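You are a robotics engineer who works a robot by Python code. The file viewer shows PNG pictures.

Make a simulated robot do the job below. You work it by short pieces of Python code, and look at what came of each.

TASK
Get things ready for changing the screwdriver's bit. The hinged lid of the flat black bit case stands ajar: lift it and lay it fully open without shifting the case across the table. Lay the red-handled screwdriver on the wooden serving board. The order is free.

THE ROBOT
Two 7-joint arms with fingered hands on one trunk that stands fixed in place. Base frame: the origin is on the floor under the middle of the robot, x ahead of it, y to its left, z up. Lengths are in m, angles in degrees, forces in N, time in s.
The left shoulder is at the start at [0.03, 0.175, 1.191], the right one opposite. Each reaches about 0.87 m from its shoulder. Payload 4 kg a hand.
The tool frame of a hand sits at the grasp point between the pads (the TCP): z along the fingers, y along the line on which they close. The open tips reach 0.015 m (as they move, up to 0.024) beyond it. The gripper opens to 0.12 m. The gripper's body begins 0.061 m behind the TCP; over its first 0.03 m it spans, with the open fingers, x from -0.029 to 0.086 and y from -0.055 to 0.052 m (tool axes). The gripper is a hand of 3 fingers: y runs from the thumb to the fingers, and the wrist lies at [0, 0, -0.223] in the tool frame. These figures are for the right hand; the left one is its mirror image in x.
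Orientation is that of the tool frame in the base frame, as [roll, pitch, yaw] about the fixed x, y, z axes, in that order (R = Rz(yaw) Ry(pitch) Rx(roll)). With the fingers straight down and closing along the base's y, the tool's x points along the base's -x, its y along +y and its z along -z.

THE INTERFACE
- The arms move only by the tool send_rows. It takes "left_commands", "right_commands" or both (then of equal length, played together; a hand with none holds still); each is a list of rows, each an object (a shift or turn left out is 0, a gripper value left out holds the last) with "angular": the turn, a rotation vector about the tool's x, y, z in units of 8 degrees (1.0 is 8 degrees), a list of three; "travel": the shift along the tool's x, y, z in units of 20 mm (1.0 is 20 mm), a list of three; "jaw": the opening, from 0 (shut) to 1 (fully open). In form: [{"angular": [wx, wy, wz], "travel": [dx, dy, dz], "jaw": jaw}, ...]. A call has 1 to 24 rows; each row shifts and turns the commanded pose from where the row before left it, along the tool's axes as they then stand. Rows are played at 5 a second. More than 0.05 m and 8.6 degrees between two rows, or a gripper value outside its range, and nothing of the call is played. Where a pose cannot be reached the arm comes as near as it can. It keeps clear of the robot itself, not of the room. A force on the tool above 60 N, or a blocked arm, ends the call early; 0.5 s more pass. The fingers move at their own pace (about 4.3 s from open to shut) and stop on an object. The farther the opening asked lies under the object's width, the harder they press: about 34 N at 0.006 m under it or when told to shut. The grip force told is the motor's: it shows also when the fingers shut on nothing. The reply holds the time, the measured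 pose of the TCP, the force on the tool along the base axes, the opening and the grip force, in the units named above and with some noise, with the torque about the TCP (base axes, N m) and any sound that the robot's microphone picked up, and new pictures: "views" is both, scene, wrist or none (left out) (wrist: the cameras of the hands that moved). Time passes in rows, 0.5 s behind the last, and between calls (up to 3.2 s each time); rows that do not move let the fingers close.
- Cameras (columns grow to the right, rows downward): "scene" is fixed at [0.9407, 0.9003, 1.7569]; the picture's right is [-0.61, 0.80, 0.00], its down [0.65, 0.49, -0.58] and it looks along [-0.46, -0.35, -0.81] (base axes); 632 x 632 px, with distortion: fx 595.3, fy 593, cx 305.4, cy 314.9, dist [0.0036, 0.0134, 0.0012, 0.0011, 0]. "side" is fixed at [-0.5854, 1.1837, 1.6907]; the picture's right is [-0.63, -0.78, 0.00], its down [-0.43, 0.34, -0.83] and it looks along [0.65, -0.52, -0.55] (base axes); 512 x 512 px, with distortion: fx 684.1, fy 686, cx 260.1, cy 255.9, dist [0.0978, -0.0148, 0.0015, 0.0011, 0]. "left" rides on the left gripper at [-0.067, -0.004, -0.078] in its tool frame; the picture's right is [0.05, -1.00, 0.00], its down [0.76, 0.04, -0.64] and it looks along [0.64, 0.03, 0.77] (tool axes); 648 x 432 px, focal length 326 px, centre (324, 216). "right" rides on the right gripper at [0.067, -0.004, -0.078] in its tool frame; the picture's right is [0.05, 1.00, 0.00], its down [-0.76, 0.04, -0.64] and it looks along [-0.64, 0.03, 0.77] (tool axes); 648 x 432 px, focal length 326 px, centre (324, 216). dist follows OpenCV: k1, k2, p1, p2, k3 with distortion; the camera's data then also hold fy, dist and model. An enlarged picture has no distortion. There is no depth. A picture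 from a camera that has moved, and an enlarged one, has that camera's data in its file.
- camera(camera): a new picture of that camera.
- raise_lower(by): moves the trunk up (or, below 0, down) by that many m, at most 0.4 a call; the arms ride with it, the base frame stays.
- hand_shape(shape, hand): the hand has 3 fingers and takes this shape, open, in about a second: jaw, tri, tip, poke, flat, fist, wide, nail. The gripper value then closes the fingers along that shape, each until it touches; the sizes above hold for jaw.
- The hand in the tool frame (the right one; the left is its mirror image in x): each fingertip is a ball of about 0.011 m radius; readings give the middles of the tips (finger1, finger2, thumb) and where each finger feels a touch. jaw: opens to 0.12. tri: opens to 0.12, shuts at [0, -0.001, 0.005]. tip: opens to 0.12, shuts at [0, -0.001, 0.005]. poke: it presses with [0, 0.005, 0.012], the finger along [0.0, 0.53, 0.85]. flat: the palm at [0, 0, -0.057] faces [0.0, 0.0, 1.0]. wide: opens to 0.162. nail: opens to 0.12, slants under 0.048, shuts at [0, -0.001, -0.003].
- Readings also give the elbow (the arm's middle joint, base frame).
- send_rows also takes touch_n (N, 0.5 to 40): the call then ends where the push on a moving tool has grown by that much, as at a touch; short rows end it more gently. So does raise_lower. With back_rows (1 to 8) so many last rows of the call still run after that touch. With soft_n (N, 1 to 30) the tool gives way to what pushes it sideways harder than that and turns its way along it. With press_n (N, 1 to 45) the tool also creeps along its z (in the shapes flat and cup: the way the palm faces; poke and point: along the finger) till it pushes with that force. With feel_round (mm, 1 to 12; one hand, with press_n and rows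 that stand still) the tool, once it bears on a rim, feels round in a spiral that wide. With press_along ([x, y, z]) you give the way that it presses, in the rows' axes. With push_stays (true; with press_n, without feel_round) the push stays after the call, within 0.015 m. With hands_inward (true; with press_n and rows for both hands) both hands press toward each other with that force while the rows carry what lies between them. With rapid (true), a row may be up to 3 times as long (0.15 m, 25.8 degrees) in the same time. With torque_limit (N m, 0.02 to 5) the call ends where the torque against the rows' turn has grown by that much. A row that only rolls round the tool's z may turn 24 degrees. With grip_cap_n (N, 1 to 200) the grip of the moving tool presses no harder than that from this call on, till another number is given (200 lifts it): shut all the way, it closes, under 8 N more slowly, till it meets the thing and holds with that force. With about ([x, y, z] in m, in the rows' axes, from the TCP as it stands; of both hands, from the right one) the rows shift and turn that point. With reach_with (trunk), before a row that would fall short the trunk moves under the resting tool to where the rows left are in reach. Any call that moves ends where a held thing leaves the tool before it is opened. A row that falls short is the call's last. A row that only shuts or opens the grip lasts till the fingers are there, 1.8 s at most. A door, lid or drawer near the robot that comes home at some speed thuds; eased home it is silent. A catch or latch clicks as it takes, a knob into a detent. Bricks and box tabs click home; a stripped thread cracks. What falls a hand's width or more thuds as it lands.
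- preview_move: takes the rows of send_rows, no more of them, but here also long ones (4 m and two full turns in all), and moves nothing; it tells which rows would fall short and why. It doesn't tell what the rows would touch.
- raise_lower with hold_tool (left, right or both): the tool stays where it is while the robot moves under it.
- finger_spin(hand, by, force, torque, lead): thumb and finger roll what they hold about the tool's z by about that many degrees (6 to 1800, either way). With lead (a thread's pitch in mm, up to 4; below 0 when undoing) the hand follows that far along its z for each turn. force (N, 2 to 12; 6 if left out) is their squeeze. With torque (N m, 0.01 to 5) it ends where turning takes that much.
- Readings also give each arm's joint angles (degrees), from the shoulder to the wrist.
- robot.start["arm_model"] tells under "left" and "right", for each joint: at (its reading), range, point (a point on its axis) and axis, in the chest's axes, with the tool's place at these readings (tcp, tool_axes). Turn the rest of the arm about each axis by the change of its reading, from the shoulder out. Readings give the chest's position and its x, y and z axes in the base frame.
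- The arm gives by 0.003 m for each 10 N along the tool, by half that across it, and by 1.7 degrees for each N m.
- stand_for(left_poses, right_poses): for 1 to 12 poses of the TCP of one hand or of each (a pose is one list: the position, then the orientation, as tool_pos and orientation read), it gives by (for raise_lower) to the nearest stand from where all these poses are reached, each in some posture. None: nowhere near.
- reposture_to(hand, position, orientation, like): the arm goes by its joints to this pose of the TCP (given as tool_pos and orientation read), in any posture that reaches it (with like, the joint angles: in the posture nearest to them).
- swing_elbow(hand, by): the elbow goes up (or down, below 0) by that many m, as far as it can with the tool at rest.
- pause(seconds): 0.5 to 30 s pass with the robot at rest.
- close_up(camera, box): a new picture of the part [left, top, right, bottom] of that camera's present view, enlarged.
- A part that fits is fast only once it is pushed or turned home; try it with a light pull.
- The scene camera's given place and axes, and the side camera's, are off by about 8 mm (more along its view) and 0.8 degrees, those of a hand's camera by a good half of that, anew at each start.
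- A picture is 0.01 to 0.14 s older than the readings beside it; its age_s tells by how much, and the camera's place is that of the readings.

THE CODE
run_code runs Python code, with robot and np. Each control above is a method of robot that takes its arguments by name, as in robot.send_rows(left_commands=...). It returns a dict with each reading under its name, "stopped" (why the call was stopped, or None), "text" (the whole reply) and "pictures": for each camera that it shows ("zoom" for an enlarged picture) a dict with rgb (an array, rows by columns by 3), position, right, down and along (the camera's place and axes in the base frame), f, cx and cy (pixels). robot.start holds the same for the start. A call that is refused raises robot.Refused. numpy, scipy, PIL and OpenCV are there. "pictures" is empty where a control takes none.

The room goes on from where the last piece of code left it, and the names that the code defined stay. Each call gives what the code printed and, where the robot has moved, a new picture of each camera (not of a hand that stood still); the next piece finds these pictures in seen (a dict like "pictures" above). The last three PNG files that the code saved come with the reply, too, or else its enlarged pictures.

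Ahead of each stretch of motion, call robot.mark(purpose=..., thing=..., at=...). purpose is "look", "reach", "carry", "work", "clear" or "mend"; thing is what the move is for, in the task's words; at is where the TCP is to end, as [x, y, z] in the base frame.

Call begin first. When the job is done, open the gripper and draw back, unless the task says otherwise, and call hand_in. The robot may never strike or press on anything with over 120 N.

Request:
begin()

```text
The code runs in /workdir/runs/start0.
t: 0.0
left_tool_pos: [0.153, 0.5409, 1.1232]
left_orientation: [-180.0, 0.0, -180.0]
left_wrist_force: [0.4, -0.4, 0.0]
left_moment: [0.0, 0.03, -0.01]
left_grip_width: 0.1199
left_grasp_force: 0.1
left_shape: jaw
left_fingertips: [[-0.0148, 0.0709, 0.0048], [0.0148, 0.0706, 0.0064], [0.0002, -0.0724, 0.0029]]
left_joint angles: [28.8, -4.8, -36.2, 112.3, -13.7, 53.9, 31.0]
left_elbow: [0.0225, 0.3064, 1.4997]
right_tool_pos: [0.4411, 0.0714, 1.1355]
right_orientation: [180.0, 0.1, 180.0]
right_wrist_force: [0.3, -0.4, 0.4]
right_moment: [0.0, -0.02, -0.02]
right_grip_width: 0.1201
right_grasp_force: 0.1
right_shape: jaw
right_fingertips: [[0.0154, 0.0697, 0.0053], [-0.0141, 0.0706, 0.0049], [0.0004, -0.0723, 0.0031]]
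right_joint angles: [-30.1, 39.5, 7.3, 88.8, -22.8, 66.0, -41.9]
right_elbow: [0.2334, -0.1387, 1.4522]
trunk travel left (down, up): [-0.253, 0.287]
chest position: [-0.0005, -0.0008, 1.1908]
chest axes: [[1.0, 0.0, -0.0003], [0.0, 1.0, -0.0001], [0.0003, 0.0001, 1.0]]
at 0 s; pictures: scene, right, left, side
```

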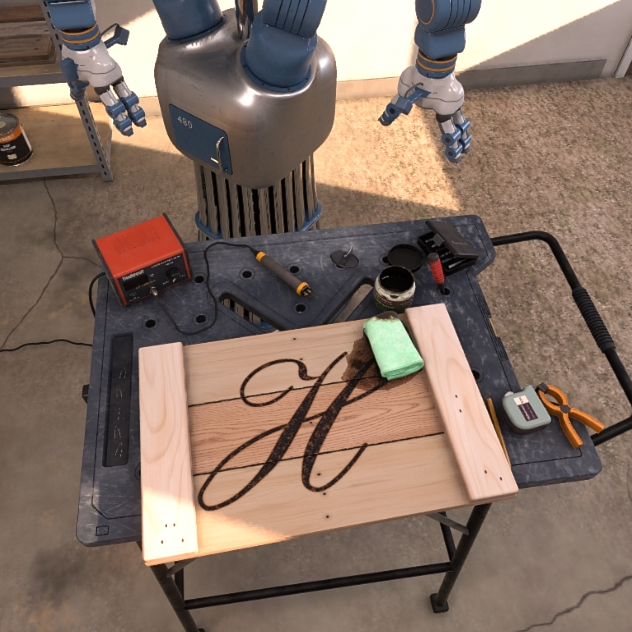

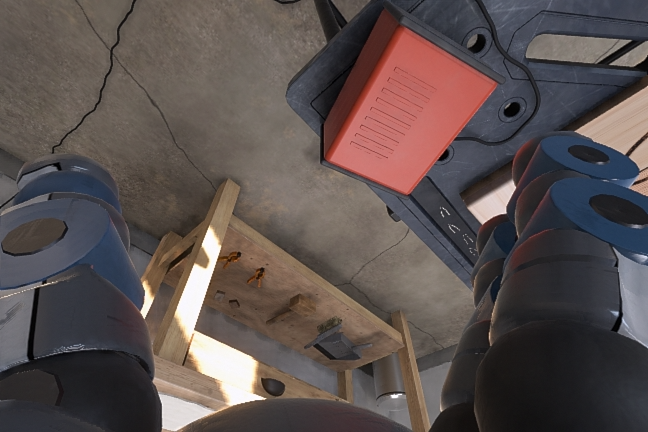

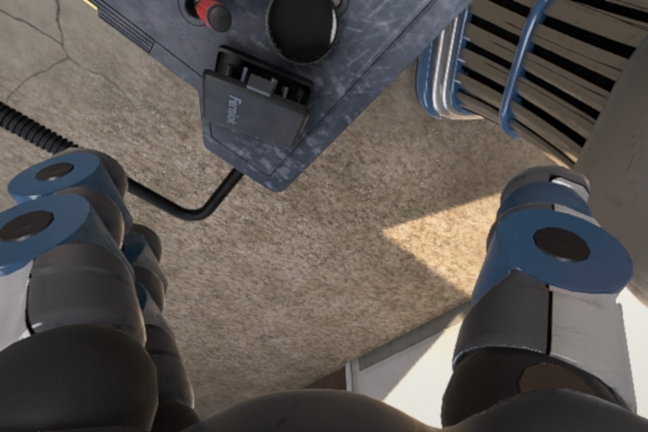

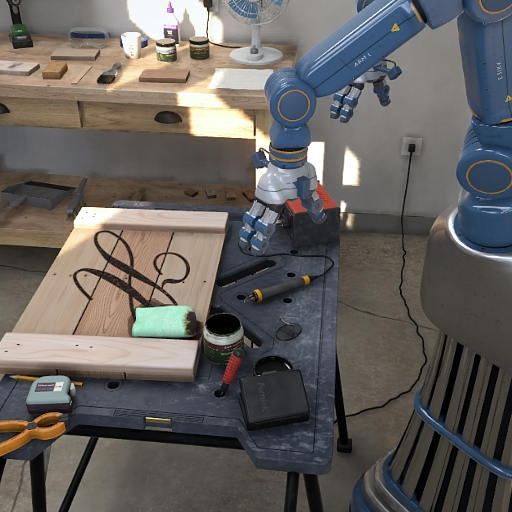

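```python
import numpy as np, cv2
from PIL import Image
print(robot.start.keys())
for k,p in robot.start['pictures'].items():
    print(k,{a:(b if a!='rgb' else b.shape) for a,b in p.items()})
print(robot.start['arm_model'])
Z={}
def zoom(cam,box,name):
    r=robot.close_up(camera=cam,box=box)
    p=r['pictures']['zoom']; Z[name]=p
    Image.fromarray(p['rgb']).save(name+'.png')
    print(name,{a:(b if a!='rgb' else b.shape) for a,b in p.items()})
    return p
zoom('scene',[370,195,500,325],'s1')
zoom('side',[195,320,325,450],'d1')
zoom('left',[165,0,345,180],'l1')
```

```text
dict_keys(['stopped', 'text', 't', 'left_tool_pos', 'left_orientation', 'left_wrist_force', 'left_moment', 'left_grip_width', 'left_grasp_force', 'left_shape', 'left_fingertips', 'left_joint angles', 'left_elbow', 'right_tool_pos', 'right_orientation', 'right_wrist_force', 'right_moment', 'right_grip_width', 'right_grasp_force', 'right_shape', 'right_fingertips', 'right_joint angles', 'right_elbow', 'trunk travel left (down, up)', 'chest position', 'chest axes', 'pictures', 'arm_model'])
scene {'position': array([0.9407, 0.9003, 1.7569]), 'right': array([-0.6061,  0.7954,  0.    ]), 'down': array([ 0.6455,  0.4918, -0.5843]), 'along': array([-0.4648, -0.3541, -0.8115]), 'f': 595.3, 'cx': 305.4, 'cy': 314.9, 'fy': 593.0, 'dist': array([0.0036, 0.0134, 0.0012, 0.0011, 0.    ]), 'model': 'radial', 'age_s': 0.074, 'rgb': (632, 632, 3)}
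right {'position': array([0.374 , 0.0667, 1.2141]), 'right': array([-5.500e-02,  9.984e-01, -4.000e-04]), 'down': array([0.7644, 0.0424, 0.6434]), 'along': array([ 0.6424,  0.0351, -0.7655]), 'f': 326.1, 'cx': 324.0, 'cy': 216.0, 'age_s': 0.083, 'rgb': (432, 648, 3)}
left {'position': array([0.2188, 0.5381, 1.201 ]), 'right': array([-0.0554, -0.9984,  0.0016]), 'down': array([-0.764 ,  0.0434,  0.6437]), 'along': array([-0.6428,  0.0345, -0.7653]), 'f': 326.1, 'cx': 324.0, 'cy': 216.0, 'age_s': 0.067, 'rgb': (432, 648, 3)}
side {'position': array([-0.5854,  1.1837,  1.6907]), 'right': array([-0.6256, -0.7801,  0.    ]), 'down': array([-0.4298,  0.3446, -0.8346]), 'along': array([ 0.6511, -0.5221, -0.5509]), 'f': 684.1, 'cx': 260.1, 'cy': 255.9, 'fy': 686.0, 'dist': array([ 0.0978, -0.0148,  0.0015,  0.0011,  0.    ]), 'model': 'radial', 'age_s': 0.091, 'rgb': (512, 512, 3)}
{'left': {'at': [28.84, -4.79, -36.16, 112.33, -13.72, 53.89, 31.04], 'range': [[-129.0, 129.0], [-84.0, 118.0], [-147.0, 147.0], [2.0, 147.0], [-164.0, 164.0], [-115.0, 115.0], [-172.0, 172.0]], 'point': [[0.0297, 0.1201, -0.1501], [0.0297, 0.1749, 0.0002], [0.0224, 0.2053, 0.0951], [0.0204, 0.3075, 0.3075], [0.0647, 0.3976, 0.2778], [0.1517, 0.5422, 0.1547], [0.1517, 0.5422, 0.0847]], 'axis': [[-0.0002, 0.3428, 0.9394], [-0.4823, 0.8229, -0.3004], [0.0734, -0.3038, -0.9499], [-0.9044, 0.3811, -0.1918], [-0.4167, -0.6923, 0.5892], [-0.8569, 0.5156, -0.0002], [-0.0003, -0.0001, 1.0]], 'slides': [False, False, False, False, False, False, False], 'tcp': [0.1518, 0.5422, -0.0679], 'tool_axes': [[-1.0, 0.0, -0.0003], [0.0, 1.0, 0.0001], [0.0003, 0.0001, -1.0]]}, 'right': {'at': [-30.08, 39.54, 7.28, 88.82, -22.75, 65.99, -41.86], 'range': [[-129.0, 129.0], [-84.0, 118.0], [-147.0, 147.0], [2.0, 147.0], [-164.0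, 164.0], [-115.0, 115.0], [-172.0, 172.0]], 'point': [[0.0297, -0.1202, -0.1501], [0.0297, -0.1751, 0.0002], [0.0847, -0.1716, 0.0835], [0.2345, -0.1389, 0.2625], [0.3138, -0.0713, 0.2528], [0.4412, 0.0708, 0.1679], [0.4412, 0.0709, 0.0979]], 'axis': [[0.0002, 0.343, -0.9394], [-0.5012, 0.8129, 0.2967], [0.5507, 0.0352, 0.834], [-0.5818, 0.7326, 0.3533], [0.6097, 0.6803, -0.4067], [-0.7447, 0.6674, -0.0001], [0.0002, 0.0002, -1.0]], 'slides': [False, False, False, False, False, False, False], 'tcp': [0.4413, 0.0709, -0.0547], 'tool_axes': [[-1.0, 0.0001, -0.0002], [0.0001, 1.0, 0.0001], [0.0002, 0.0002, -1.0]]}}
s1 {'position': array([0.9407, 0.9003, 1.7569]), 'right': array([-0.6061,  0.7954,  0.    ]), 'down': array([ 0.6455,  0.4918, -0.5843]), 'along': array([-0.4648, -0.3541, -0.8115]), 'f': 2882.5, 'cx': -310.9, 'cy': 582.8, 'age_s': 0.074, 'rgb': (632, 632, 3)}
d1 {'position': array([-0.5854,  1.1837,  1.6907]), 'right': array([-0.6256, -0.7801,  0.    ]), 'down': array([-0.4298,  0.3446, -0.8346]), 'along': array([ 0.6511, -0.5221, -0.5509]), 'f': 2700.2, 'cx': 256.4, 'cy': -248.6, 'age_s': 0.091, 'rgb': (512, 512, 3)}
l1 {'position': array([0.2188, 0.5381, 1.201 ]), 'right': array([-0.0554, -0.9984,  0.0016]), 'down': array([-0.764 ,  0.0434,  0.6437]), 'along': array([-0.6428,  0.0345, -0.7653]), 'f': 782.7, 'cx': 489.6, 'cy': 518.4, 'age_s': 0.067, 'rgb': (432, 648, 3)}
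at 0 s; pictures: s1.png, d1.png, l1.png
```

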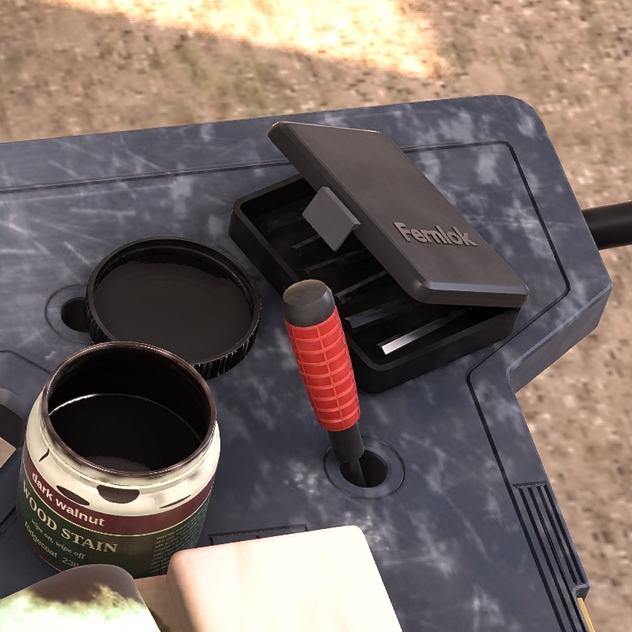

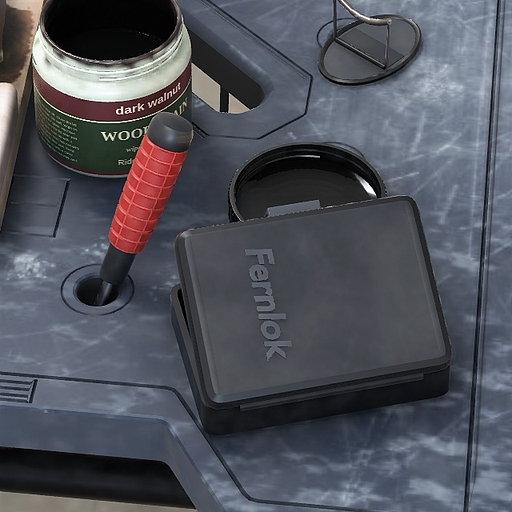

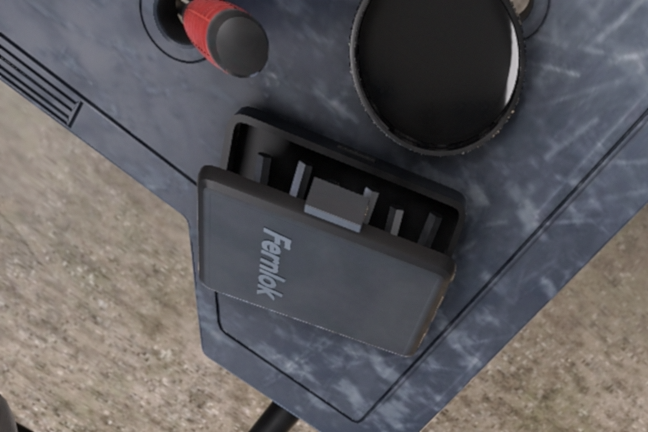

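```python
def ray(p,uv):
    u,v=uv
    f=p['f']; fy=p.get('fy',f)
    x=(u-p['cx'])/f; y=(v-p['cy'])/fy
    if 'dist' in p and p['dist'] is not None:
        K=np.array([[f,0,p['cx']],[0,fy,p['cy']],[0,0,1]])
        x,y=cv2.undistortPoints(np.array([[[u,v]]],float),K,np.array(p['dist'])).ravel()
    d=np.array(p['along'])+x*np.array(p['right'])+y*np.array(p['down'])
    return np.array(p['position'],float),d/np.linalg.norm(d)
def proj(p,X):
    d=np.array(X,float)-p['position']
    z=d@p['along']; x=d@p['right']/z; y=d@p['down']/z
    if 'dist' in p and p['dist'] is not None:
        k1,k2,p1,p2,k3=p['dist']; r2=x*x+y*y; s=1+k1*r2+k2*r2*r2+k3*r2**3
        x,y=x*s+2*p1*x*y+p2*(r2+2*x*x), y*s+p1*(r2+2*y*y)+2*p2*x*y
    return np.array([p['cx']+p['f']*x,p['cy']+p.get('fy',p['f'])*y])
def tri(obs):
    A=np.zeros((3,3));b=np.zeros(3);R=[]
    for p,uv in obs:
        o,d=ray(p,uv);M=np.eye(3)-np.outer(d,d);A+=M;b+=M@o;R.append((o,d))
    X=np.linalg.solve(A,b)
    return X,[round(float(np.linalg.norm(np.cross(X-o,d)))*1000,1) for o,d in R]
def onz(p,uv,z):
    o,d=ray(p,uv); return o+d*(z-o[2])/d[2]
np.set_printoptions(precision=4,suppress=True)
s,d,l=Z['s1'],Z['d1'],Z['l1']
pts={'hole':[(s,(364,467)),(d,(97,290)),(l,(183,15))],
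'cap top':[(s,(307,293)),(d,(173,128)),(l,(241,44))],
'jarlid':[(s,(172,303)),(d,(307,190)),(l,(437,62))],
'lid corner A (near screwdriver)':[(s,(424,296)),(d,(180,234)),(l,(203,170))],
'lid corner B':[(s,(275,124)),(d,(413,198)),(l,(455,262))],
'hinge A':[(s,(527,290)),(d,(205,402)),(l,(201,286))],
'hinge B':[(s,(380,130)),(d,(450,362)),(l,(414,356))],
}
for k,o in pts.items():
    print(k,tri(o), tri(o[:2]))
zoom('scene',[415,205,490,280],'s2')
zoom('side',[225,350,320,445],'d2')
zoom('left',[185,35,325,160],'l2')
```

```text
hole (array([0.1707, 0.6734, 0.7943]), [2.9, 2.7, 3.8]) (array([0.168 , 0.6725, 0.7935]), [1.6, 1.6])
cap top (array([0.1685, 0.6291, 0.8712]), [3.8, 3.2, 4.4]) (array([0.1653, 0.6282, 0.8706]), [2.2, 2.2])
jarlid (array([0.1501, 0.5635, 0.8062]), [1.7, 1.2, 2.0]) (array([0.1488, 0.563 , 0.806 ]), [1.0, 1.0])
lid corner A (near screwdriver) (array([0.1236, 0.6613, 0.8551]), [1.0, 2.4, 3.1]) (array([0.1217, 0.6602, 0.8544]), [0.2, 0.2])
lid corner B (array([0.0768, 0.5615, 0.8536]), [3.3, 1.8, 3.0]) (array([0.0747, 0.5623, 0.8548]), [1.8, 1.8])
hinge A (array([0.0625, 0.6901, 0.8217]), [4.6, 3.0, 2.3]) (array([0.0626, 0.6886, 0.8201]), [3.6, 3.6])
hinge B (array([0.0152, 0.59  , 0.8186]), [3.4, 3.5, 0.1]) (array([0.0153, 0.59  , 0.8186]), [3.4, 3.4])
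s2 {'position': array([0.9407, 0.9003, 1.7569]), 'right': array([-0.6061,  0.7954,  0.    ]), 'down': array([ 0.6455,  0.4918, -0.5843]), 'along': array([-0.4648, -0.3541, -0.8115]), 'f': 4998.6, 'cx': -918.0, 'cy': 926.4, 'age_s': 0.074, 'rgb': (632, 632, 3)}
d2 {'position': array([-0.5854,  1.1837,  1.6907]), 'right': array([-0.6256, -0.7801,  0.    ]), 'down': array([-0.4298,  0.3446, -0.8346]), 'along': array([ 0.6511, -0.5221, -0.5509]), 'f': 3696.2, 'cx': 189.3, 'cy': -502.0, 'age_s': 0.091, 'rgb': (512, 512, 3)}
l2 {'position': array([0.2188, 0.5381, 1.201 ]), 'right': array([-0.0554, -0.9984,  0.0016]), 'down': array([-0.764 ,  0.0434,  0.6437]), 'along': array([-0.6428,  0.0345, -0.7653]), 'f': 1127.1, 'cx': 562.5, 'cy': 625.5, 'age_s': 0.067, 'rgb': (432, 648, 3)}
at 0 s; pictures: s2.png, d2.png, l2.png
```

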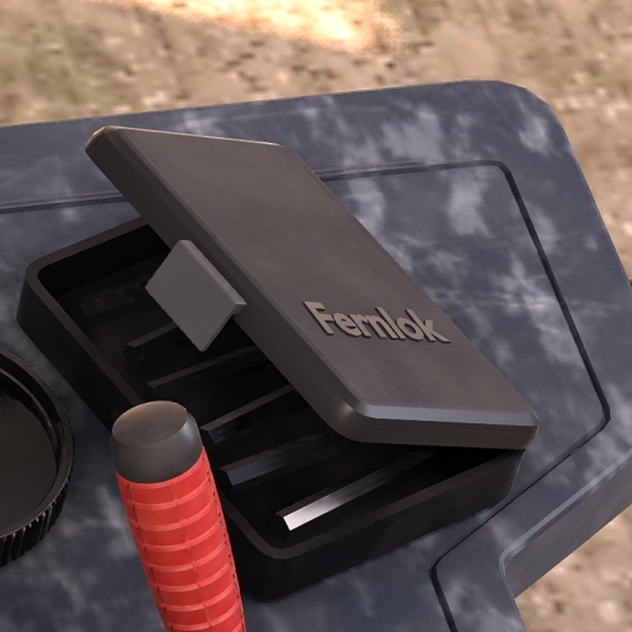

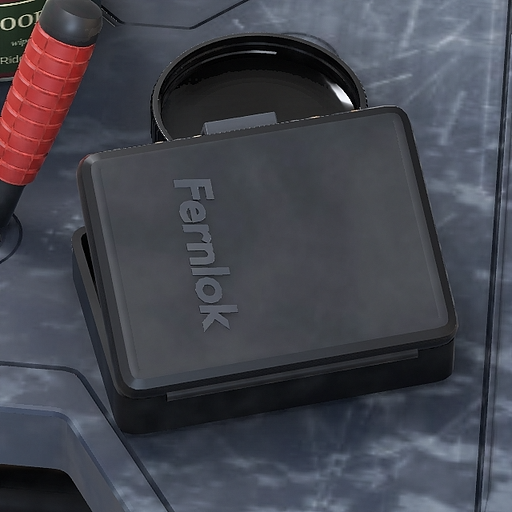

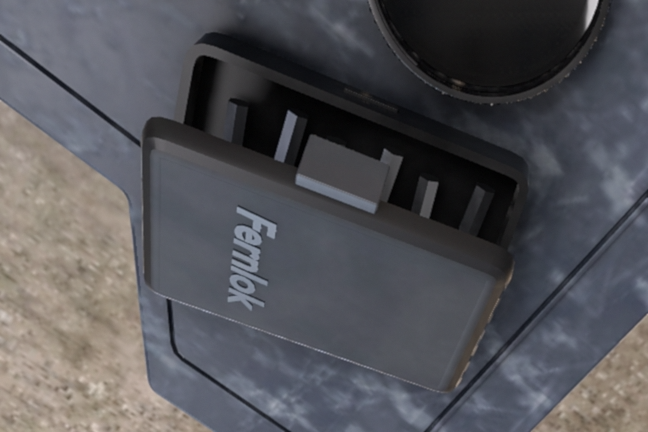

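```python
zoom('scene',[370,45,495,170],'s_lh')
zoom('side',[225,140,345,260],'d_lh')
zoom('scene',[45,20,165,140],'s_rh')
```

```text
s_lh {'position': array([0.9407, 0.9003, 1.7569]), 'right': array([-0.6061,  0.7954,  0.    ]), 'down': array([ 0.6455,  0.4918, -0.5843]), 'along': array([-0.4648, -0.3541, -0.8115]), 'f': 2997.9, 'cx': -323.0, 'cy': 1364.3, 'age_s': 0.074, 'rgb': (632, 632, 3)}
d_lh {'position': array([-0.5854,  1.1837,  1.6907]), 'right': array([-0.6256, -0.7801,  0.    ]), 'down': array([-0.4298,  0.3446, -0.8346]), 'along': array([ 0.6511, -0.5221, -0.5509]), 'f': 2922.6, 'cx': 149.9, 'cy': 493.6, 'age_s': 0.091, 'rgb': (512, 512, 3)}
s_rh {'position': array([0.9407, 0.9003, 1.7569]), 'right': array([-0.6061,  0.7954,  0.    ]), 'down': array([ 0.6455,  0.4918, -0.5843]), 'along': array([-0.4648, -0.3541, -0.8115]), 'f': 3127.1, 'cx': 1369.0, 'cy': 1555.0, 'age_s': 0.074, 'rgb': (632, 632, 3)}
at 0 s; pictures: s_lh.png, d_lh.png, s_rh.png
```

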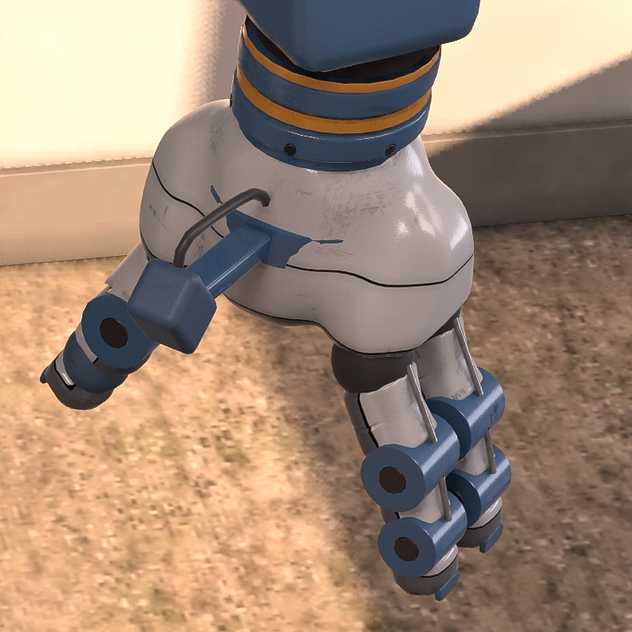

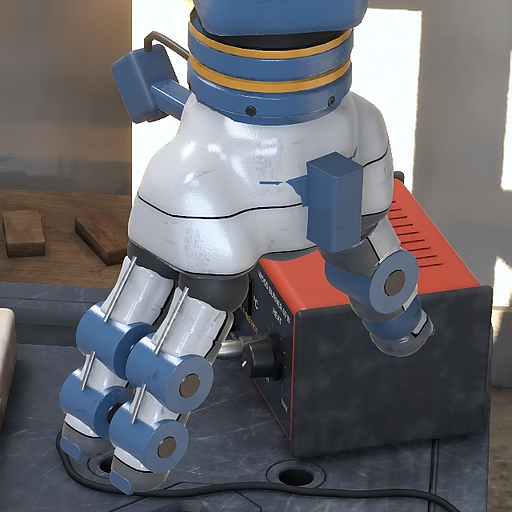

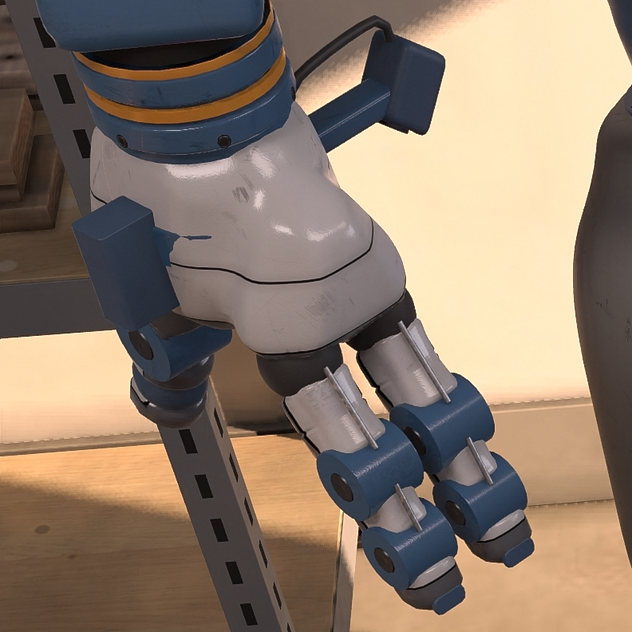

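```python
zoom('scene',[300,200,540,440],'s3')
zoom('side',[130,270,350,490],'d3')
zoom('left',[90,0,450,240],'l3')
```

```text
s3 {'position': array([0.9407, 0.9003, 1.7569]), 'right': array([-0.6061,  0.7954,  0.    ]), 'down': array([ 0.6455,  0.4918, -0.5843]), 'along': array([-0.4648, -0.3541, -0.8115]), 'f': 1562.0, 'cx': 15.9, 'cy': 302.6, 'age_s': 0.074, 'rgb': (632, 632, 3)}
d3 {'position': array([-0.5854,  1.1837,  1.6907]), 'right': array([-0.6256, -0.7801,  0.    ]), 'down': array([-0.4298,  0.3446, -0.8346]), 'along': array([ 0.6511, -0.5221, -0.5509]), 'f': 1596.0, 'cx': 302.5, 'cy': -29.4, 'age_s': 0.091, 'rgb': (512, 512, 3)}
l3 {'position': array([0.2188, 0.5381, 1.201 ]), 'right': array([-0.0554, -0.9984,  0.0016]), 'down': array([-0.764 ,  0.0434,  0.6437]), 'along': array([-0.6428,  0.0345, -0.7653]), 'f': 587.0, 'cx': 421.2, 'cy': 388.8, 'age_s': 0.067, 'rgb': (432, 648, 3)}
at 0 s; pictures: s3.png, d3.png, l3.png
```

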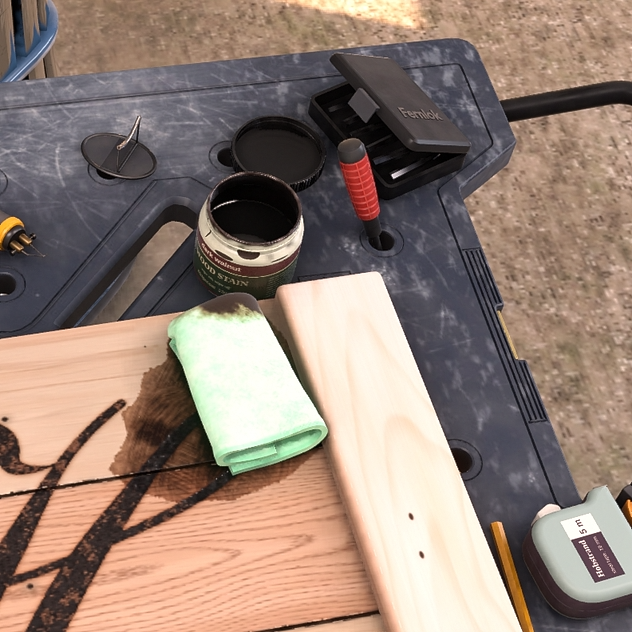

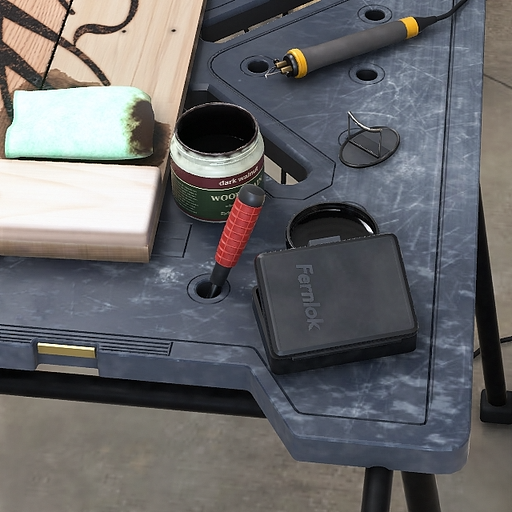

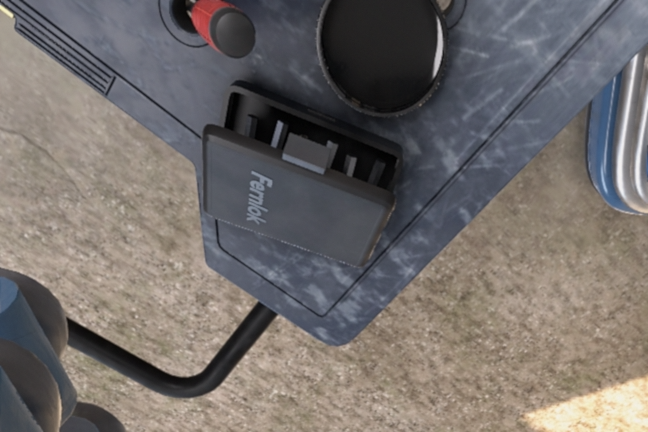

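```python
from scipy.spatial.transform import Rotation as Rot
def pose(r,h='left'):
    return np.array(r[h+'_tool_pos']),Rot.from_euler('xyz',r[h+'_orientation'],degrees=True).as_matrix()
def tips(r,h='left'):
    p,R=pose(r,h); return [p+R@np.array(t) for t in r[h+'_fingertips']]
def circ(img,p,X,rad,col=(0,255,0)):
    uv=proj(p,X); z=(np.array(X)-p['position'])@p['along']
    cv2.circle(img,(int(round(uv[0]*16)),int(round(uv[1]*16))),max(16,int(p['f']*rad/z*16)),col,1,cv2.LINE_AA,4)
for n,h in [('s_lh','left'),('d_lh','left'),('s_rh','right')]:
    img=Z[n]['rgb'].copy()
    for t in tips(robot.start,h):
        circ(img,Z[n],t,0.011); print(n,proj(Z[n],t))
    Image.fromarray(img).save('o_'+n+'.png')
```

```text
s_lh [408.4047 544.955 ]
s_lh [450.6067 502.2325]
s_lh [ 65.1328 354.1622]
d_lh [ 83.5685 379.3706]
d_lh [132.9169 415.0039]
d_lh [390.33   274.2565]
s_rh [471.789 510.558]
s_rh [405.359 555.519]
s_rh [146.3792 369.926 ]
at 0 s; pictures: o_s_lh.png, o_d_lh.png, o_s_rh.png
```

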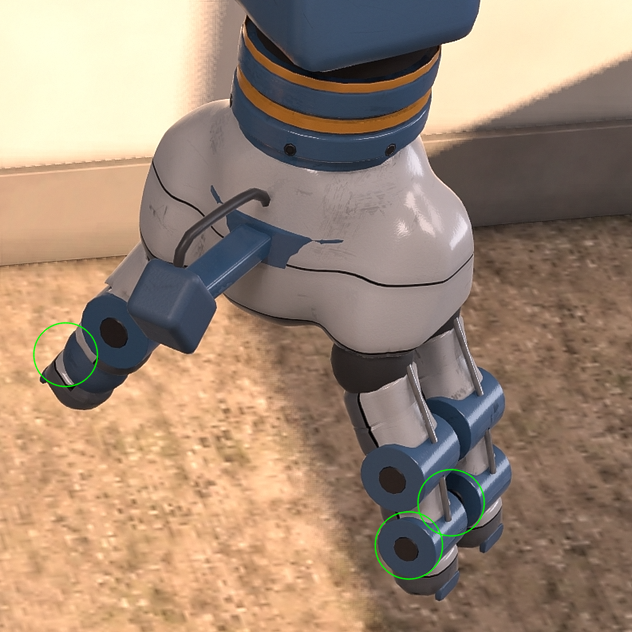

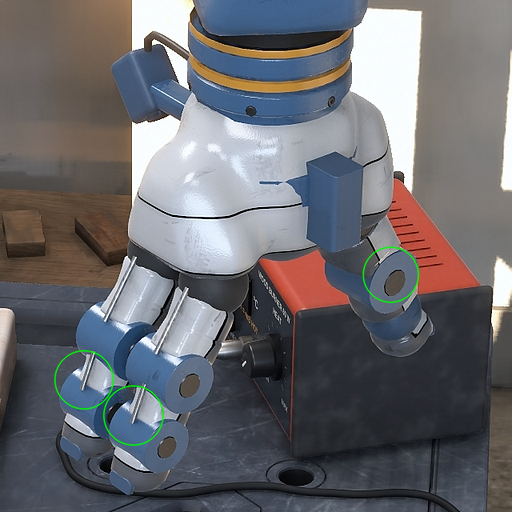

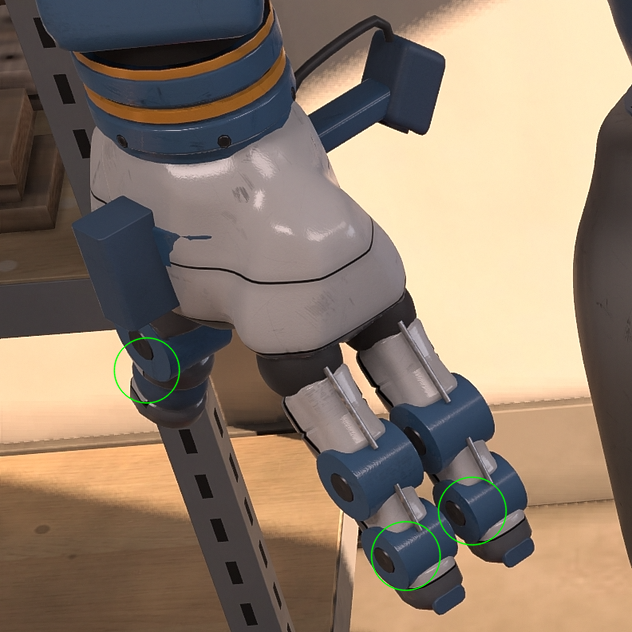

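```python
zoom('scene',[70,190,330,450],'s4')
zoom('side',[150,160,350,360],'d4')
zoom('right',[270,0,648,252],'r4')
```

```text
s4 {'position': array([0.9407, 0.9003, 1.7569]), 'right': array([-0.6061,  0.7954,  0.    ]), 'down': array([ 0.6455,  0.4918, -0.5843]), 'along': array([-0.4648, -0.3541, -0.8115]), 'f': 1441.2, 'cx': 571.2, 'cy': 303.9, 'age_s': 0.074, 'rgb': (632, 632, 3)}
d4 {'position': array([-0.5854,  1.1837,  1.6907]), 'right': array([-0.6256, -0.7801,  0.    ]), 'down': array([-0.4298,  0.3446, -0.8346]), 'along': array([ 0.6511, -0.5221, -0.5509]), 'f': 1754.5, 'cx': 281.7, 'cy': 245.7, 'age_s': 0.091, 'rgb': (512, 512, 3)}
r4 {'position': array([0.374 , 0.0667, 1.2141]), 'right': array([-0.055 ,  0.9984, -0.0004]), 'down': array([0.7644, 0.0424, 0.6434]), 'along': array([ 0.6424,  0.0351, -0.7655]), 'f': 559.1, 'cx': 92.6, 'cy': 370.3, 'age_s': 0.083, 'rgb': (432, 648, 3)}
at 0 s; pictures: s4.png, d4.png, r4.png
```

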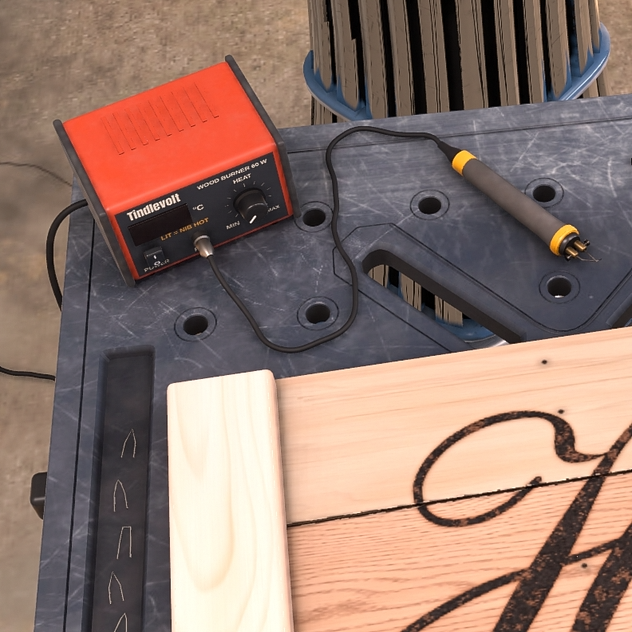

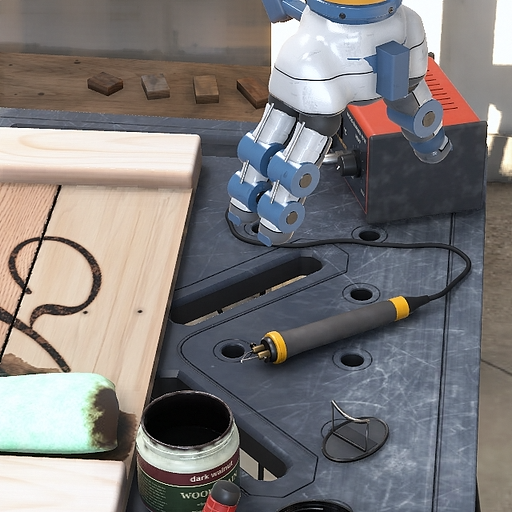

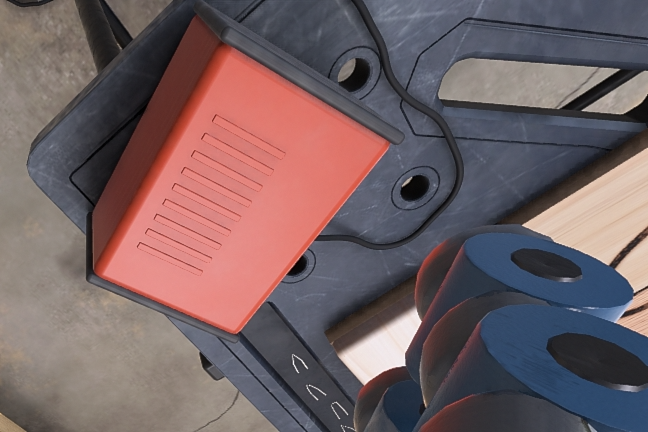

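```python
zoom('scene',[270,290,550,570],'s5')
zoom('side',[0,190,230,420],'d5')
zoom('scene',[110,320,370,580],'s6')
```

```text
s5 {'position': array([0.9407, 0.9003, 1.7569]), 'right': array([-0.6061,  0.7954,  0.    ]), 'down': array([ 0.6455,  0.4918, -0.5843]), 'along': array([-0.4648, -0.3541, -0.8115]), 'f': 1341.4, 'cx': 80.8, 'cy': 56.3, 'age_s': 0.074, 'rgb': (632, 632, 3)}
d5 {'position': array([-0.5854,  1.1837,  1.6907]), 'right': array([-0.6256, -0.7801,  0.    ]), 'down': array([-0.4298,  0.3446, -0.8346]), 'along': array([ 0.6511, -0.5221, -0.5509]), 'f': 1534.3, 'cx': 577.5, 'cy': 147.3, 'age_s': 0.091, 'rgb': (512, 512, 3)}
s6 {'position': array([0.9407, 0.9003, 1.7569]), 'right': array([-0.6061,  0.7954,  0.    ]), 'down': array([ 0.6455,  0.4918, -0.5843]), 'along': array([-0.4648, -0.3541, -0.8115]), 'f': 1444.9, 'cx': 474.8, 'cy': -12.3, 'age_s': 0.074, 'rgb': (632, 632, 3)}
at 0 s; pictures: s5.png, d5.png, s6.png
```

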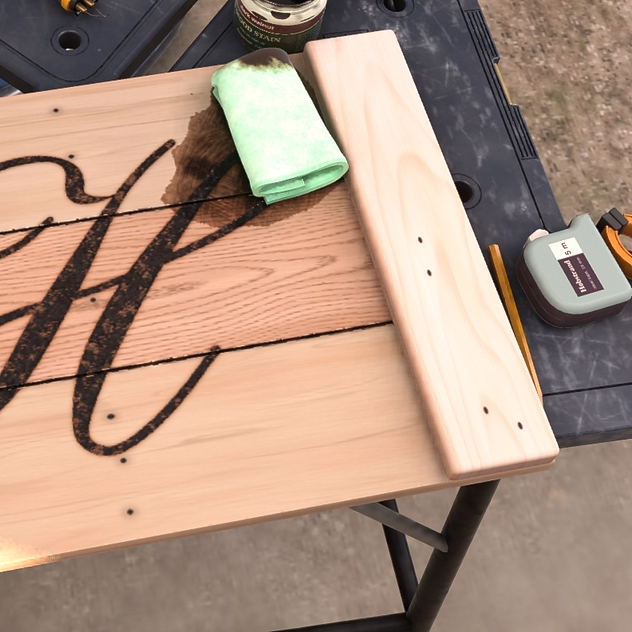

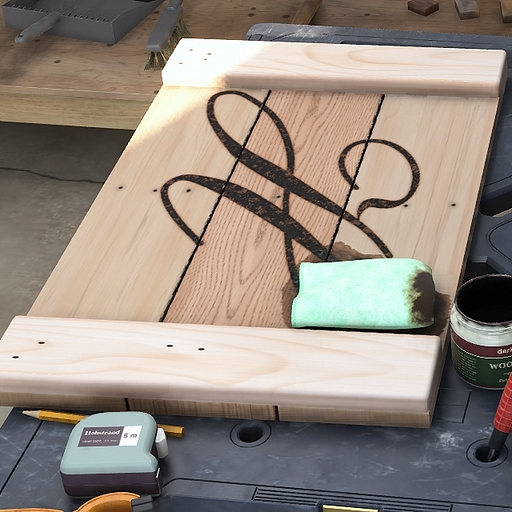

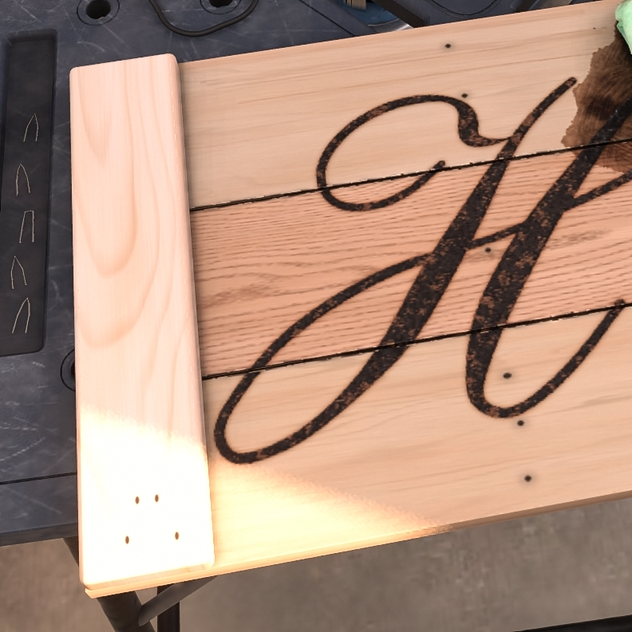

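```python
from scipy.optimize import least_squares
def camof(n): return {'s':'scene','d':'side','l':'left','r':'right'}[n[0]]
CN=['scene','side','left','right']
corr={c:np.zeros(6) for c in CN}
def fixp(p,c):
    q=dict(p); B=np.array([p['right'],p['down'],p['along']]).T
    U,_,Vt=np.linalg.svd(B);B=U@Vt
    B2=B@Rot.from_rotvec(c[3:]).as_matrix()
    q['position']=np.array(p['position'])+B@c[:3]
    q['right'],q['down'],q['along']=B2.T
    return q
def C(n): return fixp(Z[n],corr[camof(n)])
tl=tips(robot.start,'left');tr=tips(robot.start,'right')
known=[(tl[0],'s_lh',(426,565)),(tl[1],'s_lh',(470,519)),(tl[2],'s_lh',(80,379)),
(tl[0],'d_lh',(91,431)),(tl[1],'d_lh',(140,466)),(tl[2],'d_lh',(400,329)),
(tr[0],'s_rh',(497,530)),(tr[1],'s_rh',(430,577)),(tr[2],'s_rh',(172,396))]
feat={
'hole':('T',[('s1',(364,467)),('d1',(97,290)),('l1',(184,17))]),
'h1':('T',[('s4',(314,217)),('d4',(369,234)),('r4',(355,73))]),
'h2':('T',[('s4',(318,314)),('r4',(415,187))]),
'h3':('T',[('s4',(429,205)),('d4',(361,293))]),
'h4':('T',[('s4',(543,192)),('d4',(352,359))]),
'h5':('T',[('s4',(559,287)),('d4',(232,350))]),
'h6':('T',[('s3',(460,460)),('d5',(250,433))]),
'gc':('T',[('s1',(509,142)),('d3',(424,424)),('l1',(358,421))]),
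'gc2':('T',[('s1',(568,290)),('d1',(246,497)),('l1',(220,329))]),
'gc3':('T',[('s1',(467,376)),('d1',(175,391))]),
'rib':('T',[('s1',(514,486)),('d1',(36,377)),('l1',(83,100))]),
'k1':('B',[('s5',(55,110)),('d5',(453,204))]),
'k2':('B',[('s5',(72,156)),('d5',(405,205))]),
'k3':('B',[('s5',(93,299)),('d5',(278,197))]),
'k4':('B',[('s5',(111,416)),('d5',(188,190))]),
'k5':('B',[('s5',(123,460)),('d5',(154,190))]),
'k6':('B',[('s5',(130,512)),('d5',(120,187))]),
'c1':('C',[('s5',(420,239)),('d5',(201,349))]),
'c2':('C',[('s5',(429,272)),('d5',(169,345))]),
'c3':('C',[('s5',(486,410)),('d5',(41,343))]),
'c4':('C',[('s5',(520,426)),('d5',(15,357))]),
'c5':('C',[('s6',(177,536)),('d5',(190,59))]),
'c6':('C',[('s6',(127,540)),('d5',(191,49))]),
'F':(None,[('s2',(317,302)),('d2',(210,179)),('l2',(276,221))]),
'latchA':(None,[('s2',(246,303)),('l2',(295,184))]),
'latchB':(None,[('s2',(189,240)),('l2',(375,213))]),
}
def BA():
    global corr,PT,PL
    names=list(feat)
    X0=np.concatenate([np.concatenate([corr[c] for c in CN]),[0.795,0.815,0.835]]+[tri([(C(n),uv) for n,uv in feat[k][1]])[0] for k in names])
    def res(x,show=False):
        cc={c:x[6*i:6*i+6] for i,c in enumerate(CN)}; pl=dict(zip('TBC',x[24:27])); P=x[27:].reshape(-1,3)
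        cam={}
        def g(n):
            if n not in cam: cam[n]=fixp(Z[n],cc[camof(n)])
            return cam[n]
        r=[]
        for c in CN:
            k=1 if c in('scene','side') else 0.55
            r+=list(cc[c]/(k*np.array([.006,.006,.01,.01,.01,.01])))
        def e(n,X,uv):
            p=g(n); z=(X-p['position'])@p['along']; return (proj(p,X)-uv)*z/p['f']
        for X,n,uv in known:
            ee=e(n,X,uv); r+=list(ee/0.0012)
            if show: print(n,(ee*1000).round(1))
        for k,X in zip(names,P):
            out=[]
            for n,uv in feat[k][1]:
                ee=e(n,X,uv); r+=list(ee/0.0008); out.append((ee*1000).round(1))
            if feat[k][0]: r.append((X[2]-pl[feat[k][0]])/0.0005)
            if show: print(k,X,*out)
        return np.array(r)
    sol=least_squares(res,X0,loss='soft_l1',f_scale=2,x_scale=0.01)
    res(sol.x,True)
    corr={c:sol.x[6*i:6*i+6] for i,c in enumerate(CN)}
    PL=sol.x[24:27]; PT=dict(zip(names,sol.x[27:].reshape(-1,3)))
    for c in CN: print(c,corr[c][:3],np.degrees(corr[c][3:]))
    print(PL)
BA()
```

```text
s_lh [-0.2 -0.2]
s_lh [-0.9  0.9]
s_lh [ 0.9 -1.7]
d_lh [-0.  -0.2]
d_lh [0.  0.3]
d_lh [-0.2 -1.1]
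s_rh [-0.2  1.2]
s_rh [0.2 0.6]
s_rh [-0.1 -0.8]
hole [0.1787 0.6665 0.8108] [ 0.  -0.1] [ 0.3 -0.3] [-0.4  0. ]
h1 [0.4575 0.2476 0.8109] [ 0.1 -0.2] [0.1 0.3] [-0.   0.3]
h2 [0.5301 0.3199 0.8109] [-0.2 -0. ] [ 0.2 -0.1]
h3 [0.3882 0.317  0.8109] [ 0.  -0.1] [-0.1 -0.1]
h4 [0.3179 0.3865 0.8109] [0.3 0.4] [ 0.4 -0.5]
h5 [0.3903 0.4593 0.8109] [0.1 0.1] [ 0.1 -0.1]
h6 [0.3178 0.8072 0.811 ] [-0.3 -0.1] [-0.2  0.3]
gc [-0.0262  0.6254  0.811 ] [-0.4  0.3] [-0.1  0.2] [-0.   0.4]
gc2 [0.0381 0.6894 0.8112] [0.6 0.1] [0.4 0.5] [ 0.4 -1.2]
gc3 [0.1071 0.6764 0.8105] [ 0.1 -1. ] [-0.6 -0.4]
rib [0.1502 0.7208 0.8111] [-0.5 -0.2] [-0.3  0.6] [-0. -0.]
k1 [0.4653 0.5021 0.8288] [0.1 0.4] [0.4 0. ]
k2 [0.4925 0.5406 0.8289] [-0.1  0.4] [0.3 0.3]
k3 [0.5831 0.631  0.8286] [0.5 0.4] [ 0.5 -0.6]
k4 [0.6486 0.6962 0.8286] [0.2 0.1] [ 0.2 -0.2]
k5 [0.6694 0.7225 0.8287] [0.5 0.4] [ 0.6 -0.4]
k6 [0.6955 0.7473 0.8286] [ 0.2 -0. ] [ 0.  -0.3]
c1 [0.3984 0.8052 0.8465] [0.2 0.3] [ 0.4 -0.1]
c2 [0.4193 0.8243 0.8467] [0.1 0.5] [0.5 0.1]
c3 [0.4899 0.9086 0.8464] [0.3 0. ] [ 0.1 -0.3]
c4 [0.4859 0.9329 0.8464] [ 0.2 -0.1] [-0.  -0.3]
c5 [0.8587 0.5953 0.8466] [-2.4 -2.8] [-7.3  2.3]
c6 [0.8794 0.5761 0.8464] [-0.  -0.2] [-0.2 -0.1]
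F [0.1026 0.6264 0.8687] [-2.1 -0. ] [-1.   0.3] [-0.3  1.4]
latchA [0.1161 0.6163 0.8735] [ 0.4 -0.1] [ 0.3 -0.4]
latchB [0.1066 0.595  0.8737] [ 0.3 -0.1] [ 0.2 -0.2]
scene [-0.0056 -0.005  -0.0044] [ 0.0336 -0.0825  0.0685]
side [ 0.0003 -0.0079  0.0037] [ 0.6052 -0.1532 -0.4159]
left [ 0.0022 -0.0013 -0.0022] [0.2065 0.1329 0.084 ]
right [0.0026 0.0045 0.0019] [-0.2706  0.178   0.1414]
[0.8109 0.8287 0.8465]
at 0 s; pictures: none, as the robot has not moved
```

```python
del feat['c5'],feat['F']
import io,contextlib
with contextlib.redirect_stdout(io.StringIO()): BA()
print(PL,corr)
_z=zoom
def zoom(cam,box,name,gam=None):
    r=robot.close_up(camera=cam,box=[int(round(b)) for b in box])
    p=r['pictures']['zoom']; Z[name]=p
    img=p['rgb'] if gam is None else (255*(p['rgb']/255.)**gam).astype(np.uint8)
    Image.fromarray(img).save(name+'.png'); return p
zoom('scene',[410,245,466,301],'s7',0.7)
zoom('side',[200,343,260,403],'d7',0.7)
zoom('left',[170,0,260,60],'l7',0.7)
```

```text
[0.8111 0.8291 0.8468] {'scene': array([-0.0048, -0.0032, -0.004 ,  0.0022, -0.0021,  0.0013]), 'side': array([ 0.0001, -0.0077,  0.0035,  0.0109, -0.0023, -0.0064]), 'left': array([ 0.0021, -0.0025, -0.0025,  0.0019,  0.0027,  0.0007]), 'right': array([ 0.0025,  0.0045,  0.0016, -0.0048,  0.0032,  0.0024])}
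at 0 s; pictures: s7.png, d7.png, l7.png
```

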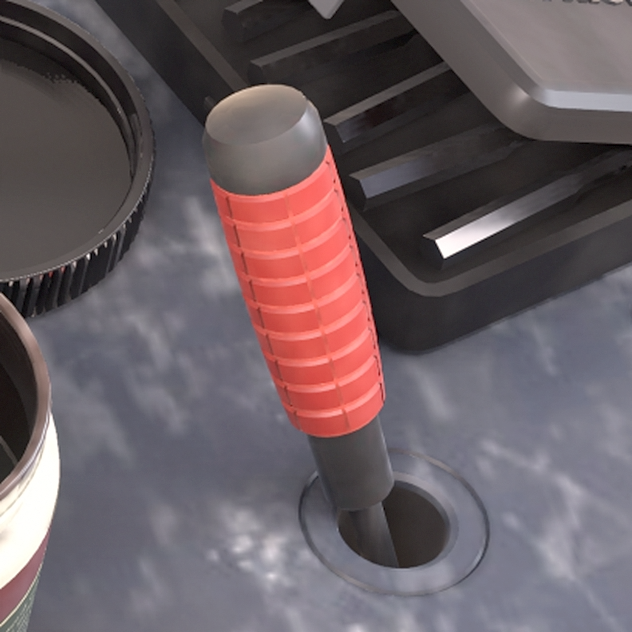

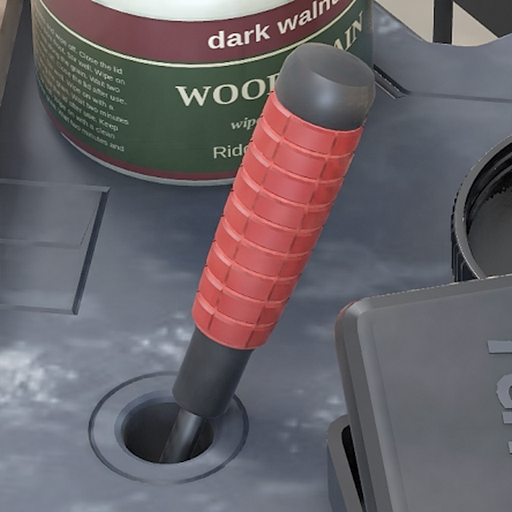

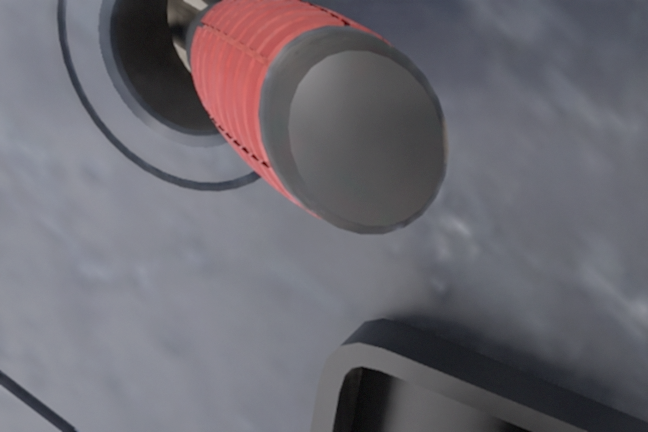

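```python
top,e=tri([(C('s7'),(258,115)),(C('d7'),(337,63)),(C('l7'),(367,137))]);print('top',top,e)
r1,e=tri([(C('s7'),(270,163)),(C('d7'),(318,108))]);print('red top',r1,e)
r0,e=tri([(C('s7'),(337,406)),(C('d7'),(232,323))]);print('red bottom',r0,e)
n0,e=tri([(C('s7'),(360,488)),(C('d7'),(201,400))]);print('neck bottom',n0,e)
ax=(n0-top)/np.linalg.norm(n0-top);print(ax,np.degrees(np.arccos(-ax[2])),[(x-top)@ax for x in (r1,r0,n0)])
zz=(r1-C('s7')['position'])@C('s7')['along'];print('mm/px',zz/C('s7')['f']*1000, np.array([125,98,70,38])*zz/C('s7')['f'])
jar,e=tri([(C('s1'),(130,409)),(C('d3'),(216,129))]);print('jar top',jar,e, 200*1.2/C('s1')['f'])
print('jarlid',tri([(C('s1'),(173,301)),(C('d1'),(307,190)),(C('l1'),(437,62))]))
for nm,uv in dict(a=(304,44),b=(392,30),c=(559,455),d=(448,475)).items(): print('cleat',nm,onz(C('s5'),uv,PL[2]))
for nm,uv in dict(a=(70,68),b=(175,55),c=(214,562),d=(82,583)).items(): print('cleat2',nm,onz(C('s6'),uv,PL[2]))
for uv in [(160,200),(230,228),(275,227),(330,195),(390,324),(217,349)]: print('stain',uv,onz(C('s5'),uv,PL[1]))
zoom('scene',[415,215,483,283],'s8',0.55)
zoom('side',[232,358,316,442],'d8',0.6)
zoom('left',[175,40,340,150],'l8',0.55)
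```

```text
top [0.1779 0.622  0.8894] [0.3, 0.7, 0.6]
red top [0.1776 0.6264 0.8796] [0.0, 0.0]
red bottom [0.1785 0.6499 0.8313] [0.4, 0.4]
neck bottom [0.1785 0.6583 0.8141] [0.3, 0.3]
[ 0.0077  0.435  -0.9004] 25.789994110033344 [np.float64(0.010771987824649212), np.float64(0.06441587672298103), np.float64(0.08359321378210255)]
mm/px 0.17426195633834696 [0.0218 0.0171 0.0122 0.0066]
jar top [0.265  0.5952 0.8804] [0.1, 0.1] 0.08326105810928014
jarlid (array([0.1593, 0.5589, 0.8252]), [0.7, 1.0, 1.0])
cleat a [0.2937 0.6361 0.8468]
cleat b [0.2356 0.688  0.8468]
cleat c [0.489  0.9635 0.8468]
cleat d [0.548  0.9091 0.8468]
cleat2 a [0.6617 0.2959 0.8468]
cleat2 b [0.6054 0.3507 0.8468]
cleat2 c [0.8565 0.6281 0.8468]
cleat2 d [0.9136 0.5731 0.8468]
stain (160, 200) [0.4823 0.6213 0.8291]
stain (230, 228) [0.4696 0.6797 0.8291]
stain (275, 227) [0.4475 0.7073 0.8291]
stain (330, 195) [0.3965 0.7267 0.8291]
stain (390, 324) [0.4649 0.8202 0.8291]
stain (217, 349) [0.56   0.7281 0.8291]
at 0 s; pictures: s8.png, d8.png, l8.png
```

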